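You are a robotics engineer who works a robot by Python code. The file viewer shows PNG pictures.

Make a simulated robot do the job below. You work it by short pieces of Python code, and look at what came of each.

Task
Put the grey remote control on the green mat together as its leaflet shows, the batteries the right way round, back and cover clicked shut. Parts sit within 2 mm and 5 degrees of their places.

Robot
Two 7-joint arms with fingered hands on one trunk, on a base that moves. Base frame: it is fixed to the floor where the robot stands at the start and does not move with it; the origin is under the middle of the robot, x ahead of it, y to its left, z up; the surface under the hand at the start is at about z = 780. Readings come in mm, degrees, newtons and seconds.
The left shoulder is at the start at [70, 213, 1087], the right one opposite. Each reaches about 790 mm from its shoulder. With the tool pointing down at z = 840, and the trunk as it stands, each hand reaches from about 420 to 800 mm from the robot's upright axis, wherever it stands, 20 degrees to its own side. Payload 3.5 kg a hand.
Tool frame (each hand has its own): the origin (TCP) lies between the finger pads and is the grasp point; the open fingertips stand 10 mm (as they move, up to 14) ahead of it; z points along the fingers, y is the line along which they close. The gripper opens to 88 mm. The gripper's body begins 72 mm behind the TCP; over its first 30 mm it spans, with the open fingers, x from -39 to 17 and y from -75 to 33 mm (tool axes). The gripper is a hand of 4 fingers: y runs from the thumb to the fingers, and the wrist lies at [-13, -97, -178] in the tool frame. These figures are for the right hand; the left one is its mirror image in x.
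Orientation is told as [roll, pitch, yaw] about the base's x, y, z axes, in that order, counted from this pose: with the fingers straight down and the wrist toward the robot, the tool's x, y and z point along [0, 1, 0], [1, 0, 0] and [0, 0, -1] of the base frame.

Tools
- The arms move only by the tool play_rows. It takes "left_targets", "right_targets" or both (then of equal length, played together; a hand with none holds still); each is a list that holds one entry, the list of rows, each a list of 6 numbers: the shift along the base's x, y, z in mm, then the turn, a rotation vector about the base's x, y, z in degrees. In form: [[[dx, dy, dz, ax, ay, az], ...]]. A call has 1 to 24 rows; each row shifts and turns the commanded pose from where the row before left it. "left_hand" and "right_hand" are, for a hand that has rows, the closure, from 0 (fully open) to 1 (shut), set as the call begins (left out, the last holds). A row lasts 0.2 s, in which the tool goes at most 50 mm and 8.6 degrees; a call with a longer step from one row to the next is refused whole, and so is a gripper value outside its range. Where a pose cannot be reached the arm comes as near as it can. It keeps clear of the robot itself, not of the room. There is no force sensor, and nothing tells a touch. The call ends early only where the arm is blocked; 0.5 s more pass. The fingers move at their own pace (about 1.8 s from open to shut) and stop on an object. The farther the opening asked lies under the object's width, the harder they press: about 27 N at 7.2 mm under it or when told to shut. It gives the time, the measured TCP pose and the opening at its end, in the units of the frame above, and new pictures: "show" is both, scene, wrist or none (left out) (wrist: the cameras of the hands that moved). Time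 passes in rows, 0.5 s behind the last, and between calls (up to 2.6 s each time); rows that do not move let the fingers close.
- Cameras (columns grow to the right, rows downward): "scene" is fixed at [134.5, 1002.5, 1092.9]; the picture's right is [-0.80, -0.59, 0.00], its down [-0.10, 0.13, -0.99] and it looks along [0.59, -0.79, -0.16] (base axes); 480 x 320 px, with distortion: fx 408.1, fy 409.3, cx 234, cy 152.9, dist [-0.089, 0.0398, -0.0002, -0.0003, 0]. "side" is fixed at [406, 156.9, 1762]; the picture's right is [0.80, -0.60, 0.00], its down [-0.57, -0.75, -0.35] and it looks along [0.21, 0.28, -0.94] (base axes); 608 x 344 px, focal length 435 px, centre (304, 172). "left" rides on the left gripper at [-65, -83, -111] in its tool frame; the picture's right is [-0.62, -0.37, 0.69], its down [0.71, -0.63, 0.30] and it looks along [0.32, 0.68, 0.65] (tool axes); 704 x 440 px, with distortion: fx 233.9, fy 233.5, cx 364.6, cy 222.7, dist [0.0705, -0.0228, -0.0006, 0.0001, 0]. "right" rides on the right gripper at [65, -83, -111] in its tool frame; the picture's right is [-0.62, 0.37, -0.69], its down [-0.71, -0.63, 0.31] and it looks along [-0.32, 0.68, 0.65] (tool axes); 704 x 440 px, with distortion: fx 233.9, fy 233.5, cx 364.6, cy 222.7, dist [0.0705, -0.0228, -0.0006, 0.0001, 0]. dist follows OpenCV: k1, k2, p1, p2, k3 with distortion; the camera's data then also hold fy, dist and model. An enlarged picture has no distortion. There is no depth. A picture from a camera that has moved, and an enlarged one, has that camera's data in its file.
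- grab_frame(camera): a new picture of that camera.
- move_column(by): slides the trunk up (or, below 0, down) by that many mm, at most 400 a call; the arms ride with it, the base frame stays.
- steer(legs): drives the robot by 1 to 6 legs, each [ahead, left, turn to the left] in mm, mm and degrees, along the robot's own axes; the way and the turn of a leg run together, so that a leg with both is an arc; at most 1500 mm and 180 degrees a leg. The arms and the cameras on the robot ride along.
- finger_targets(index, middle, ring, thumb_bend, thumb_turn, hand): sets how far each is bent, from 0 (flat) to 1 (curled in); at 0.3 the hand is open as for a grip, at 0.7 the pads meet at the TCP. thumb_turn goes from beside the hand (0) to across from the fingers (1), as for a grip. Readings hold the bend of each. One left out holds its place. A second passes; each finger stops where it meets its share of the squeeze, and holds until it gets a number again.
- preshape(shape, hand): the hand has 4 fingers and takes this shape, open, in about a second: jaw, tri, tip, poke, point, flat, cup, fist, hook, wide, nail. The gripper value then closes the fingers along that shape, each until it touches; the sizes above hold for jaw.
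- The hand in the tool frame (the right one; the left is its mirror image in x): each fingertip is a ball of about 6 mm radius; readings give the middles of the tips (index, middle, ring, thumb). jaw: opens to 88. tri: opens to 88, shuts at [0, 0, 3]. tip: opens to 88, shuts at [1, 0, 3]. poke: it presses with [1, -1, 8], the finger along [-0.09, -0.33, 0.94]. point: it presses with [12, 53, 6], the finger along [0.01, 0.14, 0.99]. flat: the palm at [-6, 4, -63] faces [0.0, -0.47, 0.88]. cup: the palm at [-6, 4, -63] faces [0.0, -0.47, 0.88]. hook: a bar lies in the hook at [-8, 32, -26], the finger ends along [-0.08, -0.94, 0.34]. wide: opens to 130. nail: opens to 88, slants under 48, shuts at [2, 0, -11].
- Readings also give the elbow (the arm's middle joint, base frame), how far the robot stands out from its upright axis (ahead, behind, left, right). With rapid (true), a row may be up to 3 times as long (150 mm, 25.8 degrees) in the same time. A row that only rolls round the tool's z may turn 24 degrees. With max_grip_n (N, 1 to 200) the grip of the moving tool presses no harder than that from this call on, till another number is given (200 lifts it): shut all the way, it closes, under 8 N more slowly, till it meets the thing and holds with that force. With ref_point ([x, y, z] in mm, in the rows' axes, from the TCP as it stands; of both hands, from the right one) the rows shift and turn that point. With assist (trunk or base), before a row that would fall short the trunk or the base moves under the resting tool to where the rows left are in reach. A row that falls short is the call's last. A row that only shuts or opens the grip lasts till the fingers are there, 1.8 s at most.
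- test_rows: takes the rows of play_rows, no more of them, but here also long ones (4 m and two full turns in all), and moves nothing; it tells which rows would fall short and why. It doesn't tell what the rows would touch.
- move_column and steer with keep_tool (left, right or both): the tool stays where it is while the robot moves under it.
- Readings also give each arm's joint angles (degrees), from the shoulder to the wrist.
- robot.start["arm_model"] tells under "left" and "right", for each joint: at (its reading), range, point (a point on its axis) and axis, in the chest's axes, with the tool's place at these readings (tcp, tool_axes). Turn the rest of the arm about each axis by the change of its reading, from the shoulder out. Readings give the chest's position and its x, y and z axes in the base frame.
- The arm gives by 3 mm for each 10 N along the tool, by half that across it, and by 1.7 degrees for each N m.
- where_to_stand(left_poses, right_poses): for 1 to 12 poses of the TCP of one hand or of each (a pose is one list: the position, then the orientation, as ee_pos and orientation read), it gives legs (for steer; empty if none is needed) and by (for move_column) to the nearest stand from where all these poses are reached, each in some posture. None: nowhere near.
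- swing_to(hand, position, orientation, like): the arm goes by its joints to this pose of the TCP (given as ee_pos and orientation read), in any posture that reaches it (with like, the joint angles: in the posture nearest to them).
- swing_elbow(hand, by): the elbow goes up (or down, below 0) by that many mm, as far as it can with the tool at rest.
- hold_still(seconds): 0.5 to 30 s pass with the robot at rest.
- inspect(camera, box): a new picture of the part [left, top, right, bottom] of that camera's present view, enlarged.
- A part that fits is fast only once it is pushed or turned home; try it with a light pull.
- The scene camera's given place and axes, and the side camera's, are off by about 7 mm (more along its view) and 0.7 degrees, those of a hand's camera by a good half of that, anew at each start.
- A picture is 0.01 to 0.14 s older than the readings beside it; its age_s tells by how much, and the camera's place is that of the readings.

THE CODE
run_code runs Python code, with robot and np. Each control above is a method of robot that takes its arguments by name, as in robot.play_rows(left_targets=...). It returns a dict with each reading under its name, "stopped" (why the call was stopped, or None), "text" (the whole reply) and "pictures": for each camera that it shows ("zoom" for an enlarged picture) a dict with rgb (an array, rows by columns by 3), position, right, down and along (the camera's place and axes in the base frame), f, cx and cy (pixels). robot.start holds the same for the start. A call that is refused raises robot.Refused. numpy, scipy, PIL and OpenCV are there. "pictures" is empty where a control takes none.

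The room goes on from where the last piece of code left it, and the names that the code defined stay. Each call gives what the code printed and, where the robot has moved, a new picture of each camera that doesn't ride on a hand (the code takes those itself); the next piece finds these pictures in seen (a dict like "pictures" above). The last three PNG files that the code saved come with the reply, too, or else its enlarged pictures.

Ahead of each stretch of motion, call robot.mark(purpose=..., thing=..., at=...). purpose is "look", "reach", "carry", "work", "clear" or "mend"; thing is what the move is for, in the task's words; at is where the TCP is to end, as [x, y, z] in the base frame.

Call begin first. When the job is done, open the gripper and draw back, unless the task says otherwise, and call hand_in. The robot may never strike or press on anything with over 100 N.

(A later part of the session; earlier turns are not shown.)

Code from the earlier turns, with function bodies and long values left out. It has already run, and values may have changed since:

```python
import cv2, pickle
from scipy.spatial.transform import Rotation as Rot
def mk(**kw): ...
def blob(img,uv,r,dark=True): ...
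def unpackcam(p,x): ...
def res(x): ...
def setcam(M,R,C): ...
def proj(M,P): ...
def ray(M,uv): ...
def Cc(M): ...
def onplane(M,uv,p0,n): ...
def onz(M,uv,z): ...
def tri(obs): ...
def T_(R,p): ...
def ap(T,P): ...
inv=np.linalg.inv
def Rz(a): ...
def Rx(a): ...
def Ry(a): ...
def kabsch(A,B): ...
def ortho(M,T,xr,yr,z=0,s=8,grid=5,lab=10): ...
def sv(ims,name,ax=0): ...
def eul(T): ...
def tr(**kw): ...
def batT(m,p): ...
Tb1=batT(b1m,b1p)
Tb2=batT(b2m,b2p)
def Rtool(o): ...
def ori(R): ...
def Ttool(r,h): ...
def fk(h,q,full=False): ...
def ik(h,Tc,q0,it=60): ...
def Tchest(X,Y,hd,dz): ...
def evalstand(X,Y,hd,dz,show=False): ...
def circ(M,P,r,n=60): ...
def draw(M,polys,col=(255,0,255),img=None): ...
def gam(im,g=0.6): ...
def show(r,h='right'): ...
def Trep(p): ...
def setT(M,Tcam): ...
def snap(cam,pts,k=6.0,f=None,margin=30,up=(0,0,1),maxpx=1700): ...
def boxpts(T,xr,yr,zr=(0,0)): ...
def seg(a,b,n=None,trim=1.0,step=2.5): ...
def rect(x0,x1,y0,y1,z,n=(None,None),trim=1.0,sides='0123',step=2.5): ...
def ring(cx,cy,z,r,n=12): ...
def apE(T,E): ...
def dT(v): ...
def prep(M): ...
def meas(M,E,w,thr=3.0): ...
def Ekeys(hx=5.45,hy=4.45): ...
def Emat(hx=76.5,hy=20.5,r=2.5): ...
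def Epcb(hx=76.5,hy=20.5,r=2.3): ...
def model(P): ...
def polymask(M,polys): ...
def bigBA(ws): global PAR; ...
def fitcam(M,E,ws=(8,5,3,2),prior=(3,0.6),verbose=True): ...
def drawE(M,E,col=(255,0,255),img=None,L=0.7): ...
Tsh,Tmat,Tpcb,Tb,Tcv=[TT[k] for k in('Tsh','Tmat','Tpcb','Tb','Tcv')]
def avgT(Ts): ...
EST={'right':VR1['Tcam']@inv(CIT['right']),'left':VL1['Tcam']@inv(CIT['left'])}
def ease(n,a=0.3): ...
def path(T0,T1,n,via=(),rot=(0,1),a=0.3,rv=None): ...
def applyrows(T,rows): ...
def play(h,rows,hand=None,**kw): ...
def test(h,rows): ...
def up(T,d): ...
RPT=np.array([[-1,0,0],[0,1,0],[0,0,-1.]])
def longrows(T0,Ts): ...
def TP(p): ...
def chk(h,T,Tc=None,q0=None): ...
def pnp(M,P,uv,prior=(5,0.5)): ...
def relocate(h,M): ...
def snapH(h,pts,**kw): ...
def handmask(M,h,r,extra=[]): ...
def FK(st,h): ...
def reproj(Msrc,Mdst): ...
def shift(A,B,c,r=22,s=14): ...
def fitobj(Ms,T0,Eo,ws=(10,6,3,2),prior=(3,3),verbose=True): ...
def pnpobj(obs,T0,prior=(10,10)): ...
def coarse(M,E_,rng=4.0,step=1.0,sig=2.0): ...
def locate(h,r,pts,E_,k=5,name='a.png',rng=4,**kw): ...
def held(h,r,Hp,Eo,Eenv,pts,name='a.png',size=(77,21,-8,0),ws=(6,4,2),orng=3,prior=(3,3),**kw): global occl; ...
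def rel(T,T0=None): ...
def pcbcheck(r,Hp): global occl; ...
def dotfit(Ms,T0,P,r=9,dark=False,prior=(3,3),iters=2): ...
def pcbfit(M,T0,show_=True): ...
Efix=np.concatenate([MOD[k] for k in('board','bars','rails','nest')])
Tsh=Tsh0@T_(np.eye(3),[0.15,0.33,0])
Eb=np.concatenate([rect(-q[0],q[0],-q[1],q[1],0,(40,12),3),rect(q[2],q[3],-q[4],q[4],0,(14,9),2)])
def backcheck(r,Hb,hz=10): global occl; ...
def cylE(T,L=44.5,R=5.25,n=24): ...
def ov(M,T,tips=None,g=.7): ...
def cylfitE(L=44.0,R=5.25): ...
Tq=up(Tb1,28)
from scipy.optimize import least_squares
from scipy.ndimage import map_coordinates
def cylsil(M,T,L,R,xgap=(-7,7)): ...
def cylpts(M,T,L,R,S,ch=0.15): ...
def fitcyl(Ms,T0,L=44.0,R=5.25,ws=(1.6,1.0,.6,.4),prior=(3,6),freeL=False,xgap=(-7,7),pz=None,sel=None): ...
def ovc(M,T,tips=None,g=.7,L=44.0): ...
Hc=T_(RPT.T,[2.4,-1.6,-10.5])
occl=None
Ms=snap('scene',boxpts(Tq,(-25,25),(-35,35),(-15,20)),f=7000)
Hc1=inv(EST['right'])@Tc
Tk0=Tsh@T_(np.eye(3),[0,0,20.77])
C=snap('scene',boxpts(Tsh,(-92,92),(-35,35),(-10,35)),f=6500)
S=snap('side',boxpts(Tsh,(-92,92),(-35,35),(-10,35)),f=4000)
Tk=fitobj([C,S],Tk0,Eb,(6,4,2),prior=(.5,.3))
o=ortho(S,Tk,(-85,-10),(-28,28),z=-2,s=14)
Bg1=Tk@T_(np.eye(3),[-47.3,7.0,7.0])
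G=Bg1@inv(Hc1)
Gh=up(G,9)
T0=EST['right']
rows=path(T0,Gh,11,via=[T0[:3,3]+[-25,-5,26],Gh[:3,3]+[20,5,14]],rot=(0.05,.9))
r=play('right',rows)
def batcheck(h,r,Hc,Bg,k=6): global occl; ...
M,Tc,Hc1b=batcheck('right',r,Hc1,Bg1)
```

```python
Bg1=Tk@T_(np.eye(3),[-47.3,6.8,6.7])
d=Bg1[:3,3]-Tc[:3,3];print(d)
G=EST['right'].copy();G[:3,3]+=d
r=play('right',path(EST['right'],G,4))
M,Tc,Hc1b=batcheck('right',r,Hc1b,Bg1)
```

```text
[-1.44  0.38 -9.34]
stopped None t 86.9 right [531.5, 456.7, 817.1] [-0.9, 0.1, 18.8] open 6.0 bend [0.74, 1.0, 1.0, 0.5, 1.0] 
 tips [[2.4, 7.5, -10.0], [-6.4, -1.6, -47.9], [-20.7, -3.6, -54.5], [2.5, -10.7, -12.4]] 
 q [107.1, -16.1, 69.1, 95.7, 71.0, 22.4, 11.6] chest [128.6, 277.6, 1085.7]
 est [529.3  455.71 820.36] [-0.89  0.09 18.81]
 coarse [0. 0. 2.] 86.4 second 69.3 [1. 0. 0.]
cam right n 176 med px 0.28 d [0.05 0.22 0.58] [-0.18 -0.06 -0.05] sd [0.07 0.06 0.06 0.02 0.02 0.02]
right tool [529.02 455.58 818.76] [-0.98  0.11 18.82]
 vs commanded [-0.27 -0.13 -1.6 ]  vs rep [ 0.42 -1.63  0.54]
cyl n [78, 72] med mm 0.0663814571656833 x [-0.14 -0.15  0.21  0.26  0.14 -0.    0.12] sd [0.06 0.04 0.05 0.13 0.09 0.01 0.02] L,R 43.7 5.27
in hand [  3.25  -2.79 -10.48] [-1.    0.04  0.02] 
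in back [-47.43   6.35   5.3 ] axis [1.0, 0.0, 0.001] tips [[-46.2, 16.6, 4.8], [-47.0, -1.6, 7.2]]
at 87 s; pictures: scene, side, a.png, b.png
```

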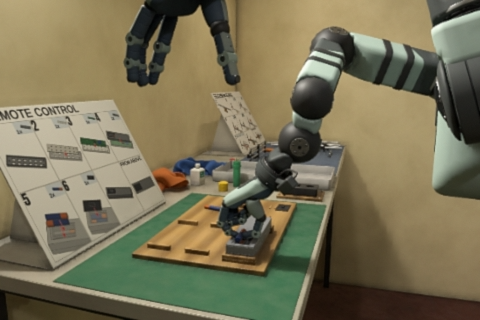

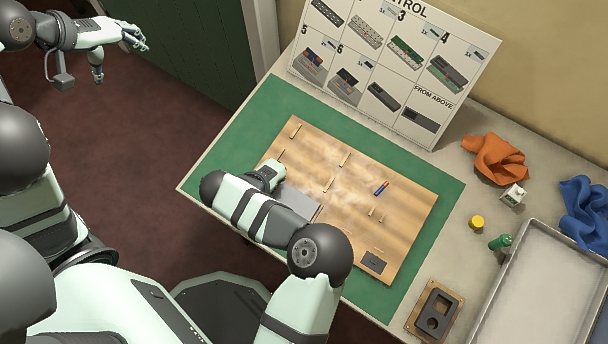

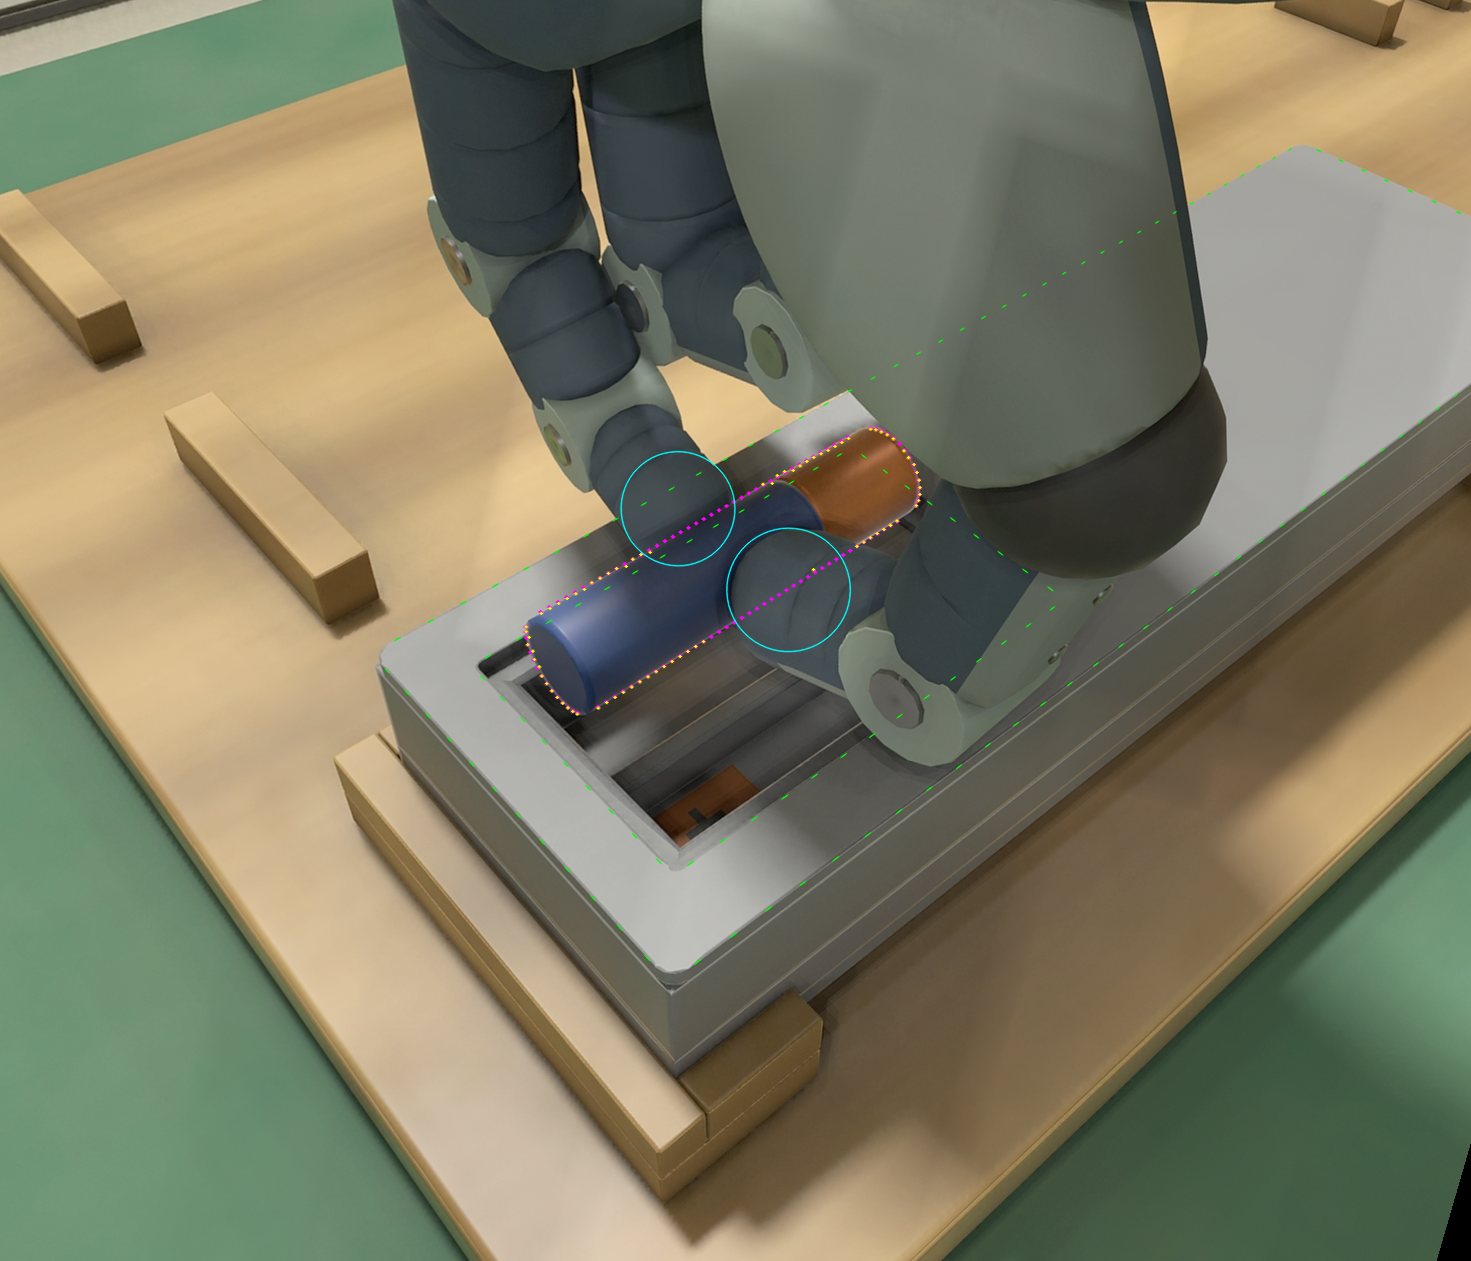

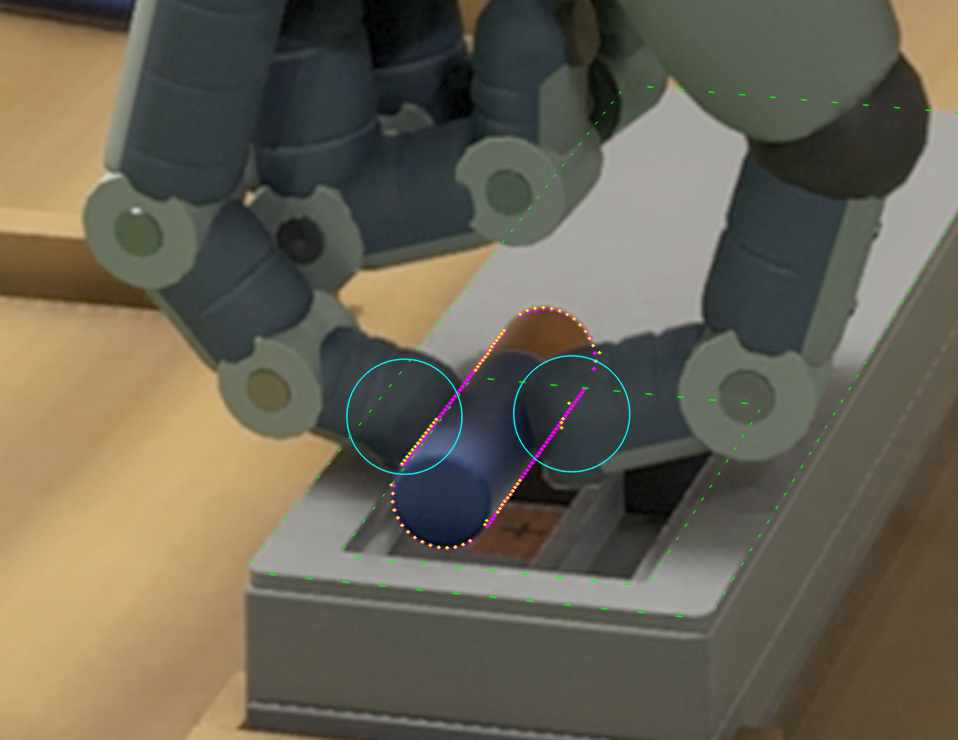

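```python
r=play('right',[[0]*6,[0]*6],hand=0.80)
M=locate('right',r,boxpts(Tk,(-92,10),(-30,60),(-22,25)),np.r_[Efix,apE(Tk,Eb)],name=None,k=6,rng=3)
C=snap('scene',boxpts(Tk,(-82,-15),(-32,45),(-8,35)),f=7000)
Ts1=Tk@T_(np.eye(3),[-47.3,7.1,-7.45])
for m in (M,C): m.pop('cyl_e',None)
sv(drawE(M,apE(Tk,Eb),(0,255,0),img=ovc(M,Ts1,M['tips'][[0,3]],L=43.7)),'a.png');sv(drawE(C,apE(Tk,Eb),(0,255,0),img=ovc(C,Ts1,M['tips'][[0,3]],L=43.7)),'b.png')
```

```text
stopped None t 88.2 right [528.9, 456.9, 817.2] [-0.9, 0.1, 18.8] open 16.5 bend [0.72, 1.0, 1.0, 0.5, 1.0] 
 tips [[3.2, 13.8, -10.0], [-6.4, -1.6, -47.9], [-20.7, -3.6, -54.5], [2.1, -16.0, -11.5]] 
 q [107.1, -16.1, 69.2, 95.9, 71.1, 22.4, 11.8] chest [128.6, 277.6, 1085.7]
 est [529.02 455.58 818.76] [-0.98  0.11 18.82]
 coarse [ 1.   0.  -0.5] 96.2 second 78.2 [-1.   0.   1.5]
cam right n 182 med px 0.29 d [ 0.32 -0.03 -0.23] [-0.04 -0.   -0.04] sd [0.06 0.06 0.05 0.02 0.02 0.02]
right tool [528.29 455.44 819.03] [-0.95  0.11 18.86]
 vs commanded [-0.73 -0.14  0.27]  vs rep [-0.12 -1.9   1.03]
at 88 s; pictures: scene, side, a.png, b.png
```

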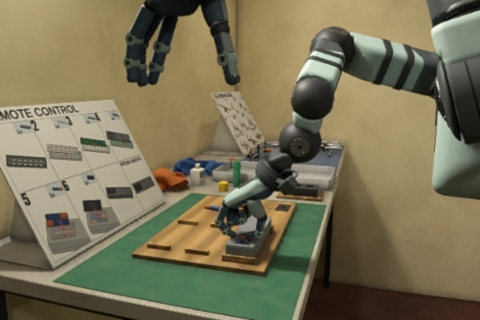

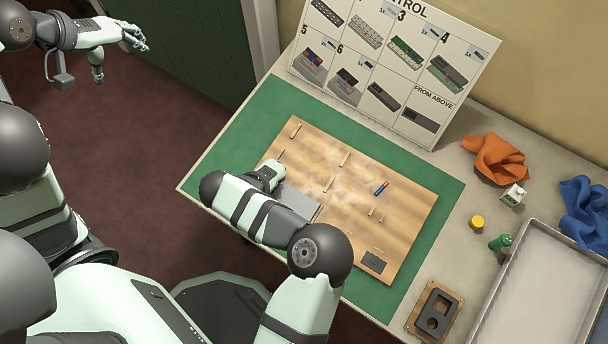

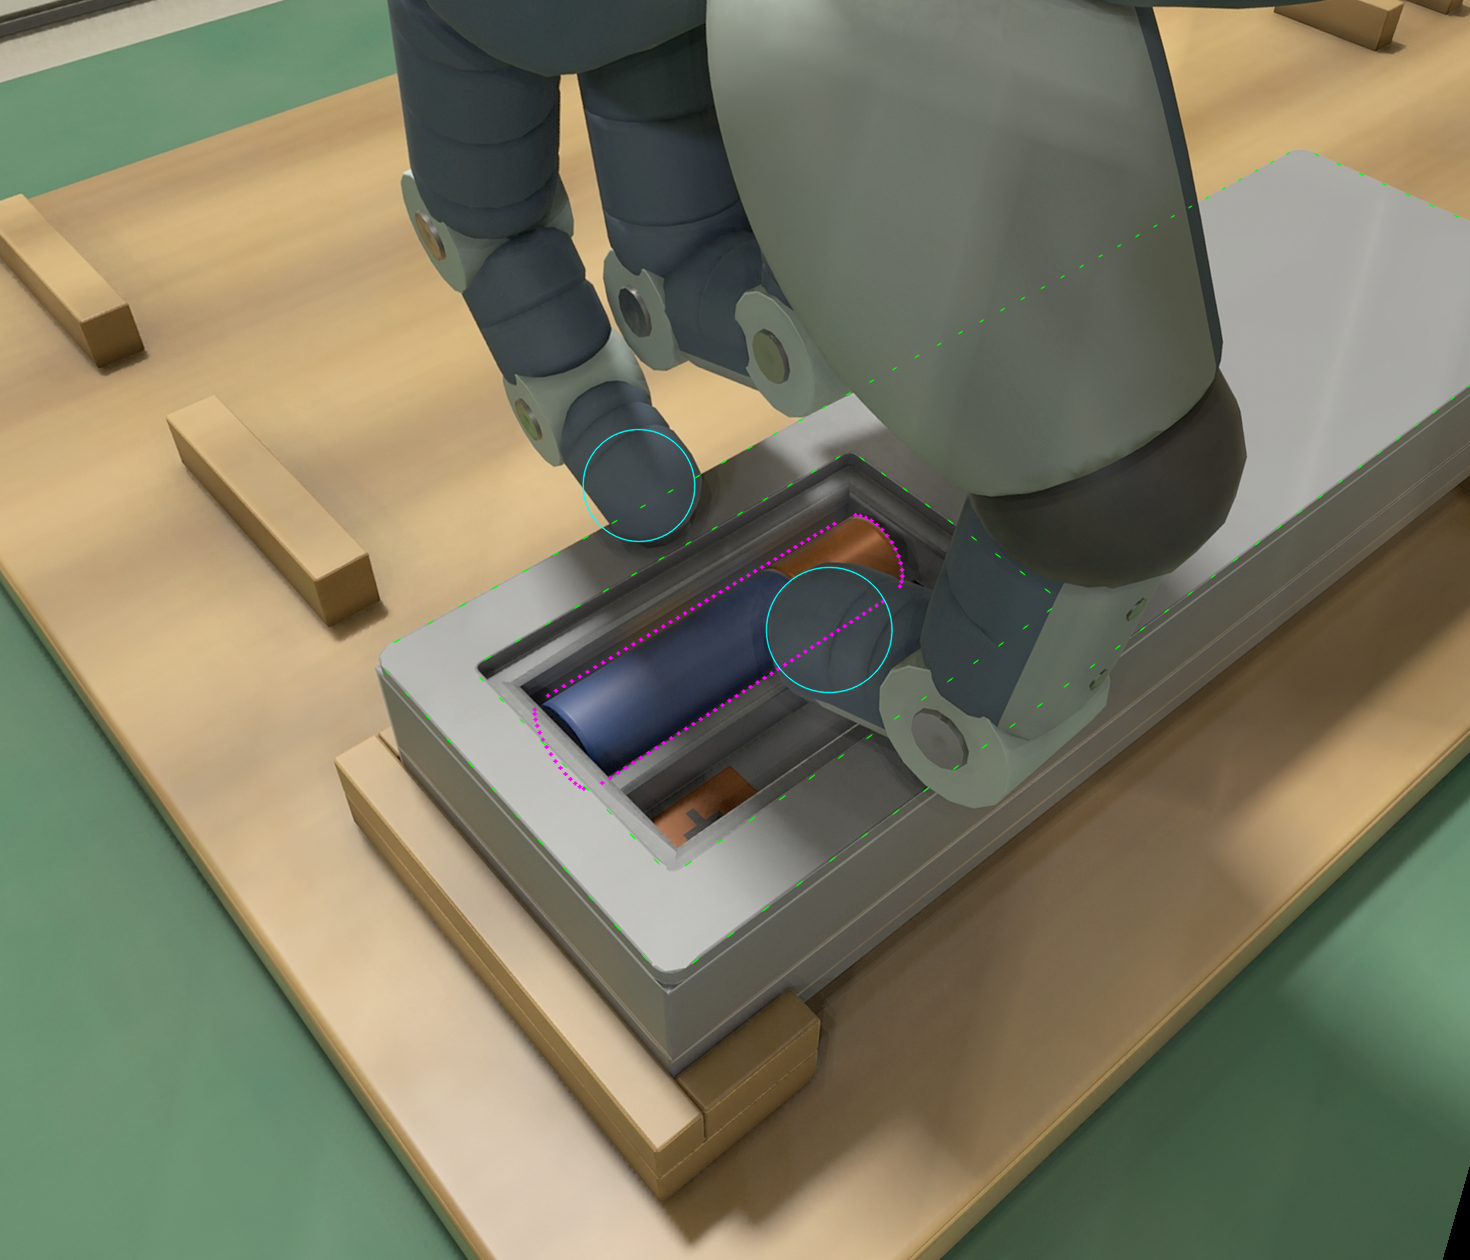

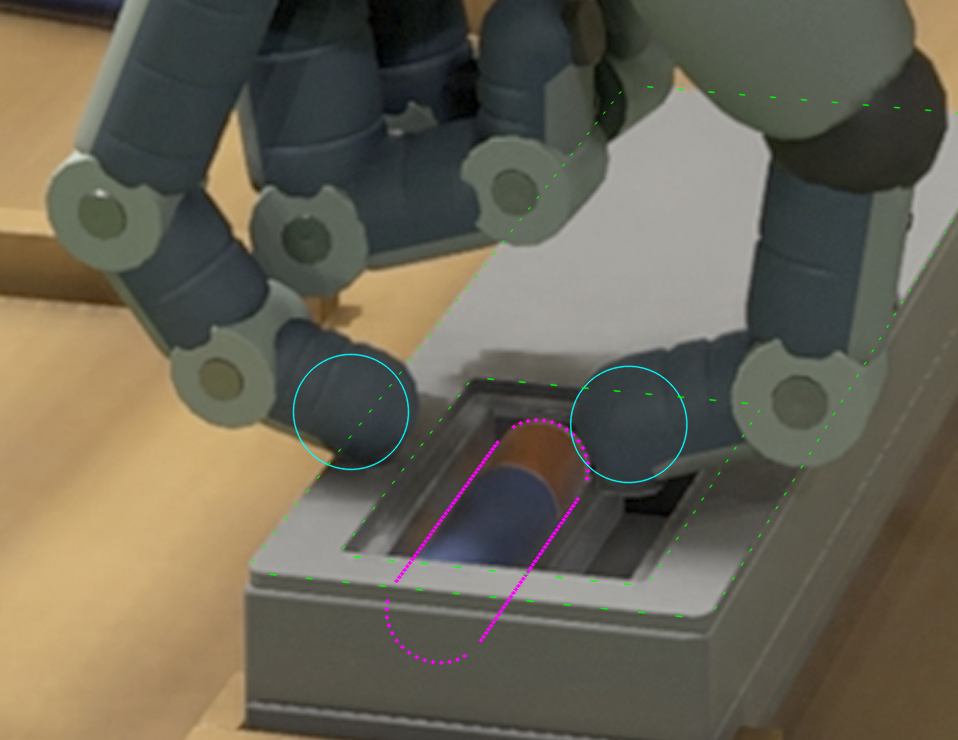

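```python
print(last['left_joint angles'],last['chest position'])
print(robot.start['arm_model']['left'])
S=snap('side',boxpts(T_(np.eye(3),[800,420,900]),(-170,170),(-250,250),(-120,180)),f=1300,k=3)
C=snap('scene',boxpts(T_(np.eye(3),[800,420,900]),(-170,170),(-250,250),(-120,180)),f=1200,k=3)
sv(S['rgb'],'a.png');sv(C['rgb'],'b.png')
```

```text
[163.1, -12.9, -79.1, 123.2, -67.9, -27.8, -22.3] [128.6, 277.6, 1085.7]
{'at': [162.97, -12.89, -79.13, 123.34, -67.82, -27.63, -22.56], 'range': [[-66.0, 170.0], [-23.0, 147.0], [-147.0, 147.0], [2.0, 144.0], [-84.0, 84.0], [-115.0, 115.0], [-172.0, 172.0]], 'point': [[67.1, 144.1, 0.5], [67.1, 211.6, 0.6], [92.1, 191.7, 83.2], [157.6, 173.1, 280.3], [179.1, 387.4, 220.6], [242.5, 400.3, 188.4], [275.8, 400.3, 144.6]], 'axis': [[0.0, -1.0, -0.0012], [-0.957, -0.0003, 0.2902], [-0.2829, 0.2243, -0.9326], [-0.9276, 0.1835, 0.3255], [0.3705, 0.3387, 0.8649], [0.3053, -0.9238, 0.231], [-0.6053, -0.001, 0.796]], 'slides': [False, False, False, False, False, False, False], 'tcp': [340.2, 387.9, 11.0], 'tool_axes': [[0.0001, 1.0, 0.0013], [1.0, -0.0001, 0.0044], [0.0044, 0.0013, -1.0]]}
at 88 s; pictures: a.png, b.png
```

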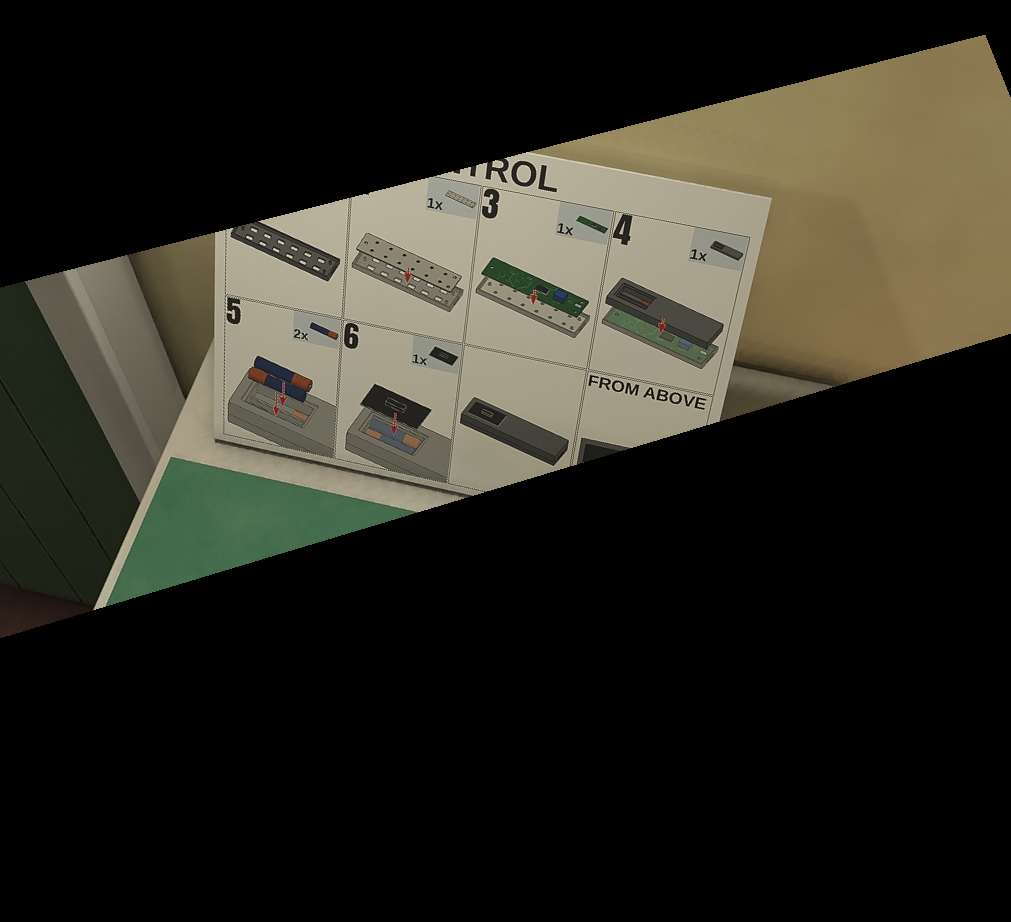

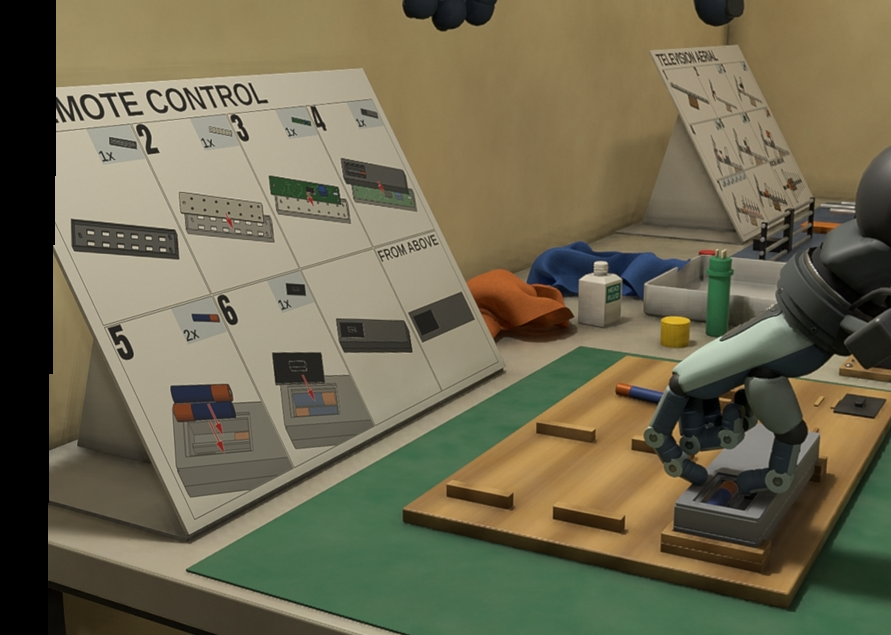

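```python
LBL=tri([(S,(215,441)),(C,(191,537))]);LTR=tri([(S,(771,198)),(C,(363,68))]);print(LBL,LTR)
LBL=np.array(LBL[0] if isinstance(LBL,tuple) else LBL);LTR=np.array(LTR[0] if isinstance(LTR,tuple) else LTR)
print(ap(inv(Tsh),np.array([LBL,LTR])))
def chest(r):
    A=np.array(r['chest axes']).T;U,_,Vt=np.linalg.svd(A);return T_(U@Vt,r['chest position'])
Tch=chest(last)
Gp=Tb2@T_(RPT,[0,0,0]);print(ori(Gp[:3,:3]))
for dz in (-9.5,30,60,100):
    print(dz,chk('left',up(Gp,dz),q0=[94,-8,38,36,1,-53,-82]))
ql=np.array(last['left_joint angles'])
qh=chk('left',up(Gp,60),q0=[94,-8,38,36,1,-53,-82])[0]
for s in np.linspace(0,1,11):
    T,ax,pt=fk('left',ql+(qh-ql)*s,True);T=Tch@T;pt=ap(Tch,pt)
    print(round(s,1),T[:3,3].round(),'sh',ap(inv(Tsh),T[:3,3][None])[0].round(),'z-axis',T[:3,2].round(2),'elbow',pt[3].round(),'wrist',pt[5].round())
```

```text
(array([743.01, 686.81, 786.  ]), [[-0.1, -0.3], [0.4, 0.3]]) (array([1024.44,  342.66, 1047.71]), [[0.3, 1.2], [-0.8, -0.6]])
[[-184.85  290.32  -16.98]
 [ 236.66  431.65  244.72]]
[ 0.    0.   98.16]
-9.5 (array([  81.,  -23.,  -38.,    6.,  -17., -101., -172.]), np.float64(435.2), 0)
30 (array([  86.,  -23.,  -34.,    7.,  -17., -104., -172.]), np.float64(431.8), 0)
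60 (array([  89.,  -23.,  -32.,    6.,  -15., -107., -172.]), np.float64(428.7), 0)
100 (array([  93.,  -23.,  -28.,    6.,  -16., -111., -172.]), np.float64(429.2), 0)
0.0 [ 412.  709. 1096.] sh [-322.  -12.  293.] z-axis [ 0. -0. -1.] elbow [ 261.  471. 1366.] wrist [ 314.  708. 1274.]
0.1 [ 422.  742. 1091.] sh [-350.   10.  288.] z-axis [-0.25  0.3  -0.92] elbow [ 298.  471. 1350.] wrist [ 378.  715. 1287.]
0.2 [ 450.  769. 1094.] sh [-365.   45.  291.] z-axis [-0.35  0.57 -0.74] elbow [ 333.  470. 1329.] wrist [ 449.  709. 1288.]
0.3 [ 495.  781. 1096.] sh [-361.   92.  293.] z-axis [-0.31  0.78 -0.55] elbow [ 365.  468. 1304.] wrist [ 523.  689. 1275.]
0.4 [ 552.  776. 1091.] sh [-336.  143.  288.] z-axis [-0.16  0.9  -0.4 ] elbow [ 392.  466. 1275.] wrist [ 592.  656. 1249.]
0.5 [ 611.  753. 1073.] sh [-293.  190.  270.] z-axis [ 0.03  0.95 -0.32] elbow [ 415.  462. 1242.] wrist [ 652.  612. 1213.]
0.6 [ 664.  713. 1044.] sh [-237.  226.  241.] z-axis [ 0.2   0.92 -0.34] elbow [ 434.  459. 1207.] wrist [ 698.  559. 1172.]
0.7 [ 704.  660. 1006.] sh [-174.  244.  203.] z-axis [ 0.34  0.84 -0.42] elbow [ 447.  454. 1170.] wrist [ 727.  501. 1130.]
0.8 [726. 600. 963.] sh [-109.  244.  160.] z-axis [ 0.41  0.73 -0.54] elbow [ 455.  448. 1132.] wrist [ 742.  443. 1092.]
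0.9 [730. 537. 923.] sh [-49. 225. 120.] z-axis [ 0.42  0.59 -0.69] elbow [ 457.  442. 1094.] wrist [ 742.  389. 1061.]
1.0 [717. 476. 888.] sh [  3. 191.  85.] z-axis [ 0.36  0.42 -0.83] elbow [ 454.  435. 1057.] wrist [ 733.  344. 1041.]
at 88 s; pictures: none, as the robot has not moved
```

```python
R180=np.diag([-1.,-1,1])
Gp=Tb2@T_(R180@RPT,[0,0,0]);print(ori(Gp[:3,:3]))
for dz in (-9.5,30,60,100):
    print(dz,chk('left',up(Gp,dz),q0=[94,-8,38,36,1,-53,-82]))
qh=chk('left',up(Gp,70),q0=[94,-8,38,36,1,-53,-82])[0]
def simswing(ql,qh):
  for s in np.linspace(0,1,11):
    T,ax,pt=fk('left',ql+(qh-ql)*s,True);T=Tch@T;pt=ap(Tch,pt)
    print(round(s,1),T[:3,3].round(),'sh',ap(inv(Tsh),T[:3,3][None])[0].round(),'z-axis',T[:3,2].round(2),'elbow',pt[3].round(),'wrist',pt[5].round())
simswing(ql,qh)
# alternative yaws at pick
for yw in(-82,):
    for roll in (0,-10,-20,10):
        G_=Tb2@T_(R180@Rx(roll)[:3,:3]@RPT,[0,0,-9.5]);print(roll,ori(G_[:3,:3]),chk('left',G_,q0=[94,-8,38,36,1,-53,-82]))
# carry
Gq=Tk@T_(RPT,[-47.1-2.5,-7,-4.5])
q=qh
for s in np.linspace(0,1,9):
    P=up(Gp,35)[:3,3]*(1-s)+up(Gq,20)[:3,3]*s;T=T_(Rz(102.6*s)[:3,:3]@Gp[:3,:3],P);o=chk('left',T,q0=q);q=o[0];print(round(s,2),o)
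```

```text
[  0.     0.   -81.84]
-9.5 (array([ 92.,  -9.,  36.,  34.,  -1., -52., -81.]), np.float64(0.0), 14)
30 (array([ 98.,  -7.,  39.,  40.,   2., -53., -81.]), np.float64(0.0), 16)
60 (array([102.,  -6.,  40.,  42.,   3., -54., -80.]), np.float64(0.0), 17)
100 (array([106.,  -5.,  41.,  43.,   3., -56., -78.]), np.float64(0.0), 18)
0.0 [ 412.  709. 1096.] sh [-322.  -12.  293.] z-axis [ 0. -0. -1.] elbow [ 261.  471. 1366.] wrist [ 314.  708. 1274.]
0.1 [ 450.  711. 1064.] sh [-311.   25.  261.] z-axis [-0.19  0.13 -0.97] elbow [ 294.  478. 1352.] wrist [ 389.  707. 1257.]
0.2 [ 495.  702. 1028.] sh [-287.   64.  225.] z-axis [-0.28  0.27 -0.92] elbow [ 326.  483. 1335.] wrist [ 464.  692. 1229.]
0.3 [544. 678. 990.] sh [-247.  101.  187.] z-axis [-0.3   0.39 -0.87] elbow [ 354.  487. 1315.] wrist [ 531.  662. 1192.]
0.4 [591. 637. 950.] sh [-192.  131.  147.] z-axis [-0.26  0.47 -0.84] elbow [ 379.  489. 1291.] wrist [ 588.  619. 1152.]
0.5 [632. 581. 912.] sh [-126.  149.  109.] z-axis [-0.18  0.5  -0.84] elbow [ 401.  490. 1266.] wrist [ 632.  568. 1114.]
0.6 [664. 516. 881.] sh [-53. 155.  78.] z-axis [-0.11  0.48 -0.87] elbow [ 419.  490. 1239.] wrist [ 663.  514. 1084.]
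0.7 [686. 447. 861.] sh [ 20. 152.  58.] z-axis [-0.04  0.41 -0.91] elbow [ 434.  490. 1212.] wrist [ 685.  463. 1063.]
0.8 [701. 382. 853.] sh [ 86. 143.  50.] z-axis [-0.    0.3  -0.96] elbow [ 445.  489. 1184.] wrist [ 700.  423. 1052.]
0.9 [713. 328. 856.] sh [140. 135.  53.] z-axis [ 0.01  0.16 -0.99] elbow [ 454.  488. 1157.] wrist [ 712.  396. 1047.]
1.0 [723. 290. 866.] sh [179. 131.  63.] z-axis [-0.  0. -1.] elbow [ 459.  488. 1130.] wrist [ 723.  387. 1044.]
0 [  0.     0.   -81.84] (array([ 92.,  -9.,  36.,  34.,  -1., -52., -81.]), np.float64(0.0), 14)
-10 [  0.    10.   -81.84] (array([ 90., -17.,  25.,  22.,  -2., -60., -73.]), np.float64(0.0), 6)
-20 [  0.    20.   -81.84] (array([ 82., -23.,  13.,   4.,   1., -72., -69.]), np.float64(11.4), 0)
10 [  0.   -10.   -81.84] (array([ 89.,  -2.,  43.,  37.,  -6., -50., -84.]), np.float64(0.0), 21)
0.0 (array([ 99.,  -7.,  39.,  40.,   2., -53., -81.]), np.float64(0.0), 16)
0.12 (array([106.,   5.,  48.,  66.,  14., -31., -80.]), np.float64(0.0), 28)
0.25 (array([108.,  15.,  54.,  84.,  23., -13., -74.]), np.float64(0.0), 38)
0.38 (array([108.,  22.,  58.,  97.,  30.,   2., -64.]), np.float64(0.0), 45)
0.5 (array([110.,  26.,  60., 108.,  37.,  14., -50.]), np.float64(0.0), 36)
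0.62 (array([113.,  26.,  58., 117.,  44.,  23., -31.]), np.float64(0.0), 27)
0.75 (array([120.,  22.,  52., 125.,  50.,  28.,  -7.]), np.float64(0.0), 19)
0.88 (array([126.,  14.,  46., 131.,  54.,  28.,  19.]), np.float64(0.0), 13)
1.0 (array([131.,   6.,  43., 137.,  59.,  24.,  42.]), np.float64(0.0), 7)
at 88 s; pictures: none, as the robot has not moved
```

```python
print(Tcv[:3,3],eul(Tcv))
Tcv0=T_(Rz(eul(Tcv)[2])[:3,:3],Tcv[:3,3])
Gc=Tcv0@T_(RPT,[2.5,0,-4.5]);Gh=up(Gc,32);print(Gh[:3,3],ori(Gh[:3,:3]))
T0=EST['right']
rows=path(T0,Gh,13,via=[T0[:3,3]+[0,0,45],T0[:3,3]+[10,-40,50],Gh[:3,3]+[-10,40,30]])
P=T0[:3,3]+np.cumsum(rows[:,:3],0);print(P.round(0).tolist())
test('right',rows)
robot.mark(purpose='reach',thing='battery cover',at=Gh[:3,3].round(1).tolist())
r=play('right',rows)
M=locate('right',r,boxpts(Tcv0,(-90,45),(-40,70),(-3,15)),Efix,name=None,k=6,rng=3)
sv(draw(M,[circ(M,t,6) for t in M['tips'][[0,3]]],(0,255,255),img=drawE(M,Efix,img=gam(M['rgb'],.6))),'a.png')
Mcv_h=M
C=snap('scene',boxpts(Tk,(-82,-15),(-32,32),(-8,10)),f=7000);S=snap('side',boxpts(Tk,(-92,92),(-35,35),(-10,5)),f=4000)
Tk1=fitobj([C,S],Tk,Eb,(4,2),prior=(.5,.3));rel(Tk1)
sv(gam(ortho(S,Tk1,(-85,-10),(-28,28),z=-2.2,s=14),.7),'b.png');sv(gam(C['rgb'],.7),'c.png')
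```

```text
[602.3  175.3  795.62] [ -0.05  -0.79 -70.17]
[603.15 172.95 823.12] [ 0.    0.   19.83]
[[528.0, 455.0, 822.0], [529.0, 454.0, 831.0], [530.0, 448.0, 842.0], [534.0, 434.0, 851.0], [540.0, 411.0, 856.0], [548.0, 380.0, 858.0], [558.0, 343.0, 857.0], [569.0, 301.0, 854.0], [581.0, 257.0, 848.0], [591.0, 218.0, 840.0], [599.0, 190.0, 832.0], [602.0, 176.0, 825.0], [603.0, 173.0, 823.0]]
every row is in reach
right fingertips at the last pose, as now bent (base frame): [[617.0, 182.0, 832.0], [605.0, 167.0, 870.0], [608.0, 153.0, 876.0], [589.0, 171.0, 833.0]]
stopped None t 91.9 right [606.2, 174.0, 822.4] [0.1, -0.1, 19.8] open 17.5 bend [0.72, 0.93, 0.95, 0.5, 1.0] 
 tips [[1.3, 15.1, -10.6], [-7.3, -3.2, -40.1], [-21.4, -6.3, -47.0], [2.1, -16.0, -11.5]] 
 q [113.4, 46.1, 54.3, 127.3, 48.3, 31.2, -29.9] chest [128.6, 275.5, 1086.4]
 est [603.15 172.95 823.12] [-0.    0.   19.83]
 coarse [ 0.   1.  -0.5] 65.8 second 53.8 [ 1.5  1.5 -2.5]
cam right n 135 med px 0.39 d [ 0.93 -0.28  0.24] [-0.07 -0.31 -0.08] sd [0.21 0.16 0.06 0.05 0.06 0.02]
right tool [603.53 171.86 823.32] [ 0.32  0.02 19.81]
 vs commanded [ 0.39 -1.09  0.2 ]  vs rep [-0.43 -3.69  1.03]
obj n 250 med 0.24 d [-0.02 -0.01  0.02  0.19  0.06 -0.02] sd [0.03 0.02 0.04 0.07 0.03 0.02]
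rel [-0.49 -0.64 20.91] [0.14 0.08 0.06]
at 92 s; pictures: scene, side, a.png, b.png, c.png
```

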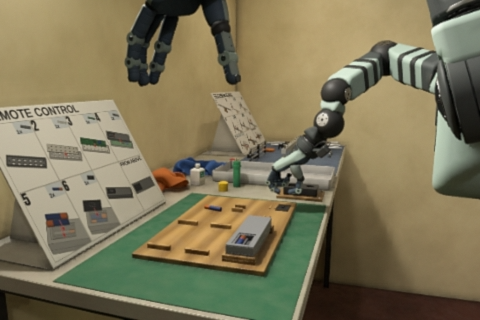

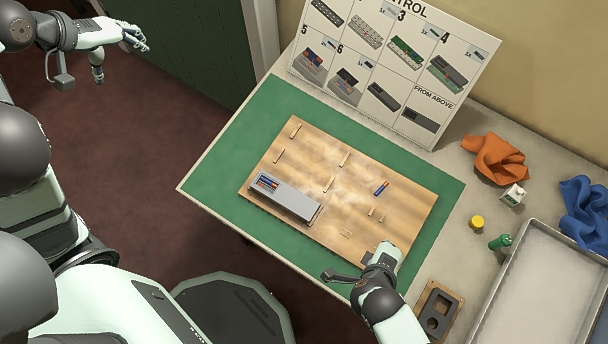

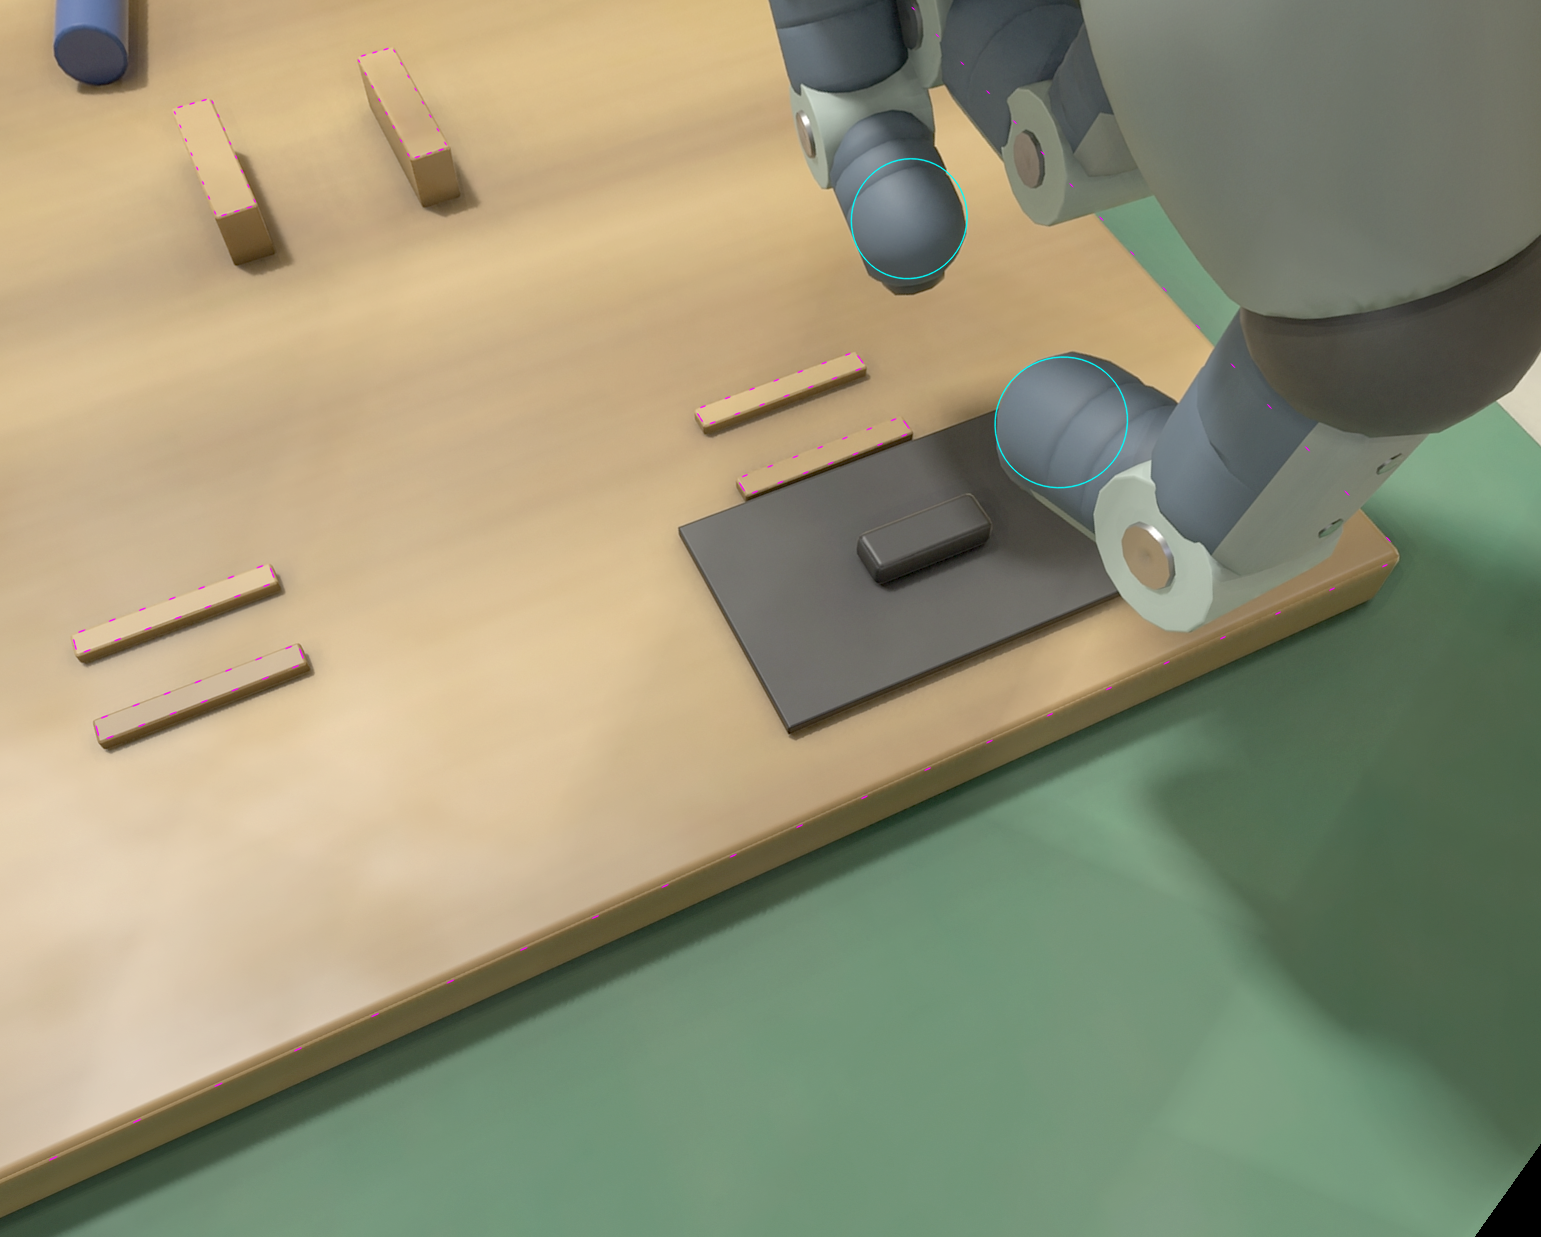

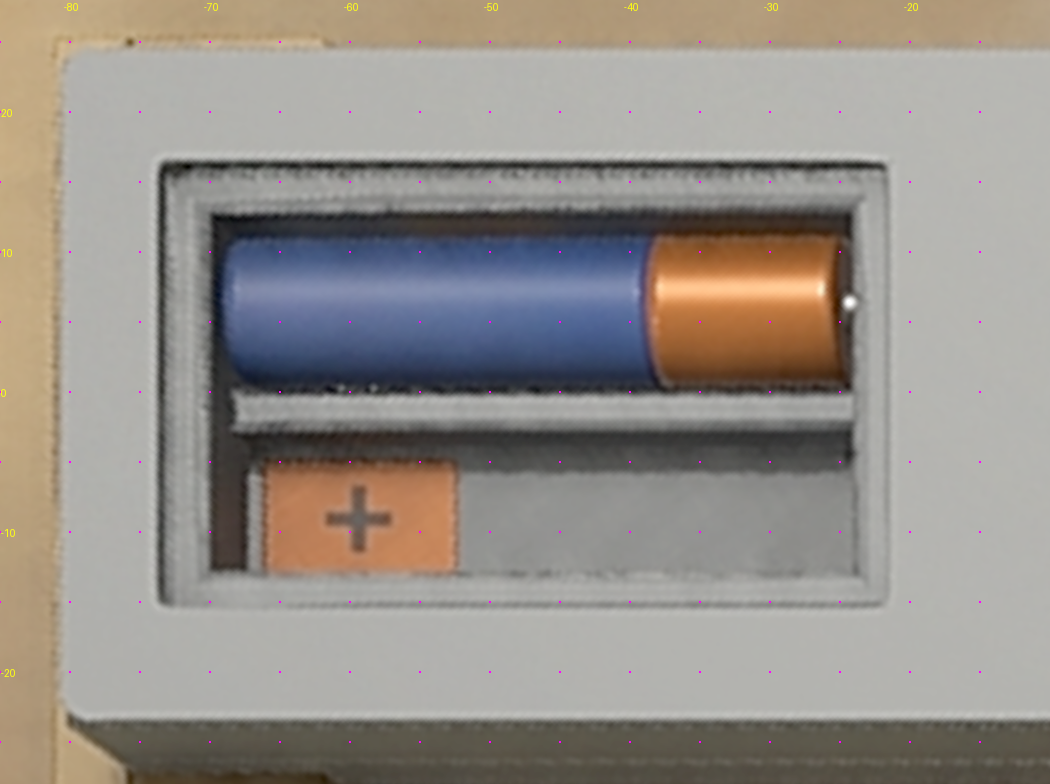

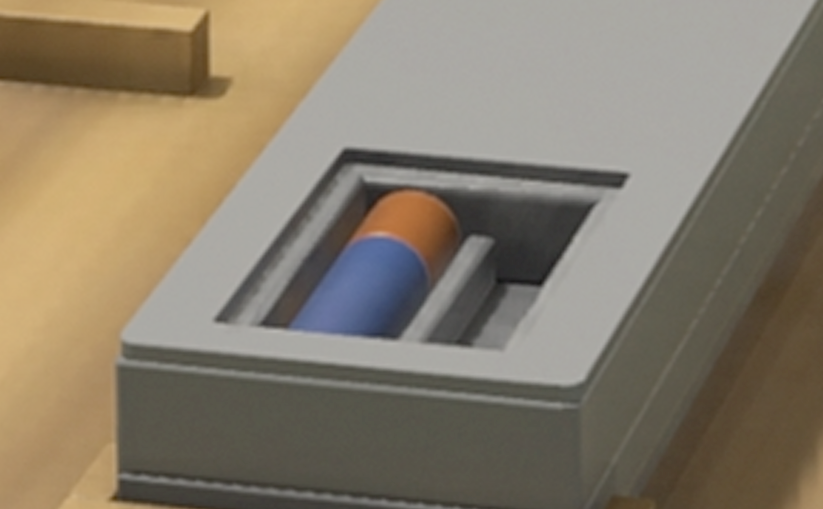

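```python
pts=boxpts(Tb2,(-30,30),(-14,14),(-6,8))
C=snap('scene',pts,f=8000);S=snap('side',pts,f=6000)
Mh=locate('right',r,np.r_[pts,boxpts(Tcv0,(-90,45),(-40,70),(-3,15))],Efix,name=None,k=6,rng=2)
Tb2n=fitcyl([C,S,Mh],Tb2,L=43.7,R=5.25,xgap=None,ws=(1.2,.8,.5,.4))
print(Tb2n[:3,3],Tb2n[:3,0],np.degrees(np.arctan2(Tb2n[1,0],Tb2n[0,0])))
sv(ovc(C,Tb2n,L=43.7),'a.png');sv(ovc(S,Tb2n,L=43.7),'b.png')
u=proj(Mh,pts);a,b=np.maximum(u.min(0),0).astype(int),u.max(0).astype(int)
sv(cv2.resize(ovc(Mh,Tb2n,L=43.7)[a[1]:b[1],a[0]:b[0]],None,fx=2,fy=2),'c.png')
```

```text
coarse [0.  0.  0.5] 67.6 second 54.7 [ 1.5  0.  -1.5]
cam right n 140 med px 0.42 d [0.09 0.21 0.59] [-0.07 -0.07 -0.1 ] sd [0.2  0.15 0.07 0.04 0.06 0.02]
right tool [603.44 171.98 823.28] [ 0.16 -0.15 19.75]
 vs commanded [-0.09  0.12 -0.04]  vs rep [-0.89 -3.29  0.58]
cyl n [71, 103, 109] med mm 0.0631198738259611 x [ 0.   -0.07  0.47  0.21 -0.07 -0.   -0.08] sd [0.03 0.01 0.02 0.08 0.06 0.01 0.01] L,R 43.7 5.17
[725.46 292.79 799.22] [ 0.99  0.14 -0.  ] 8.095675034192057
at 92 s; pictures: a.png, b.png, c.png
```

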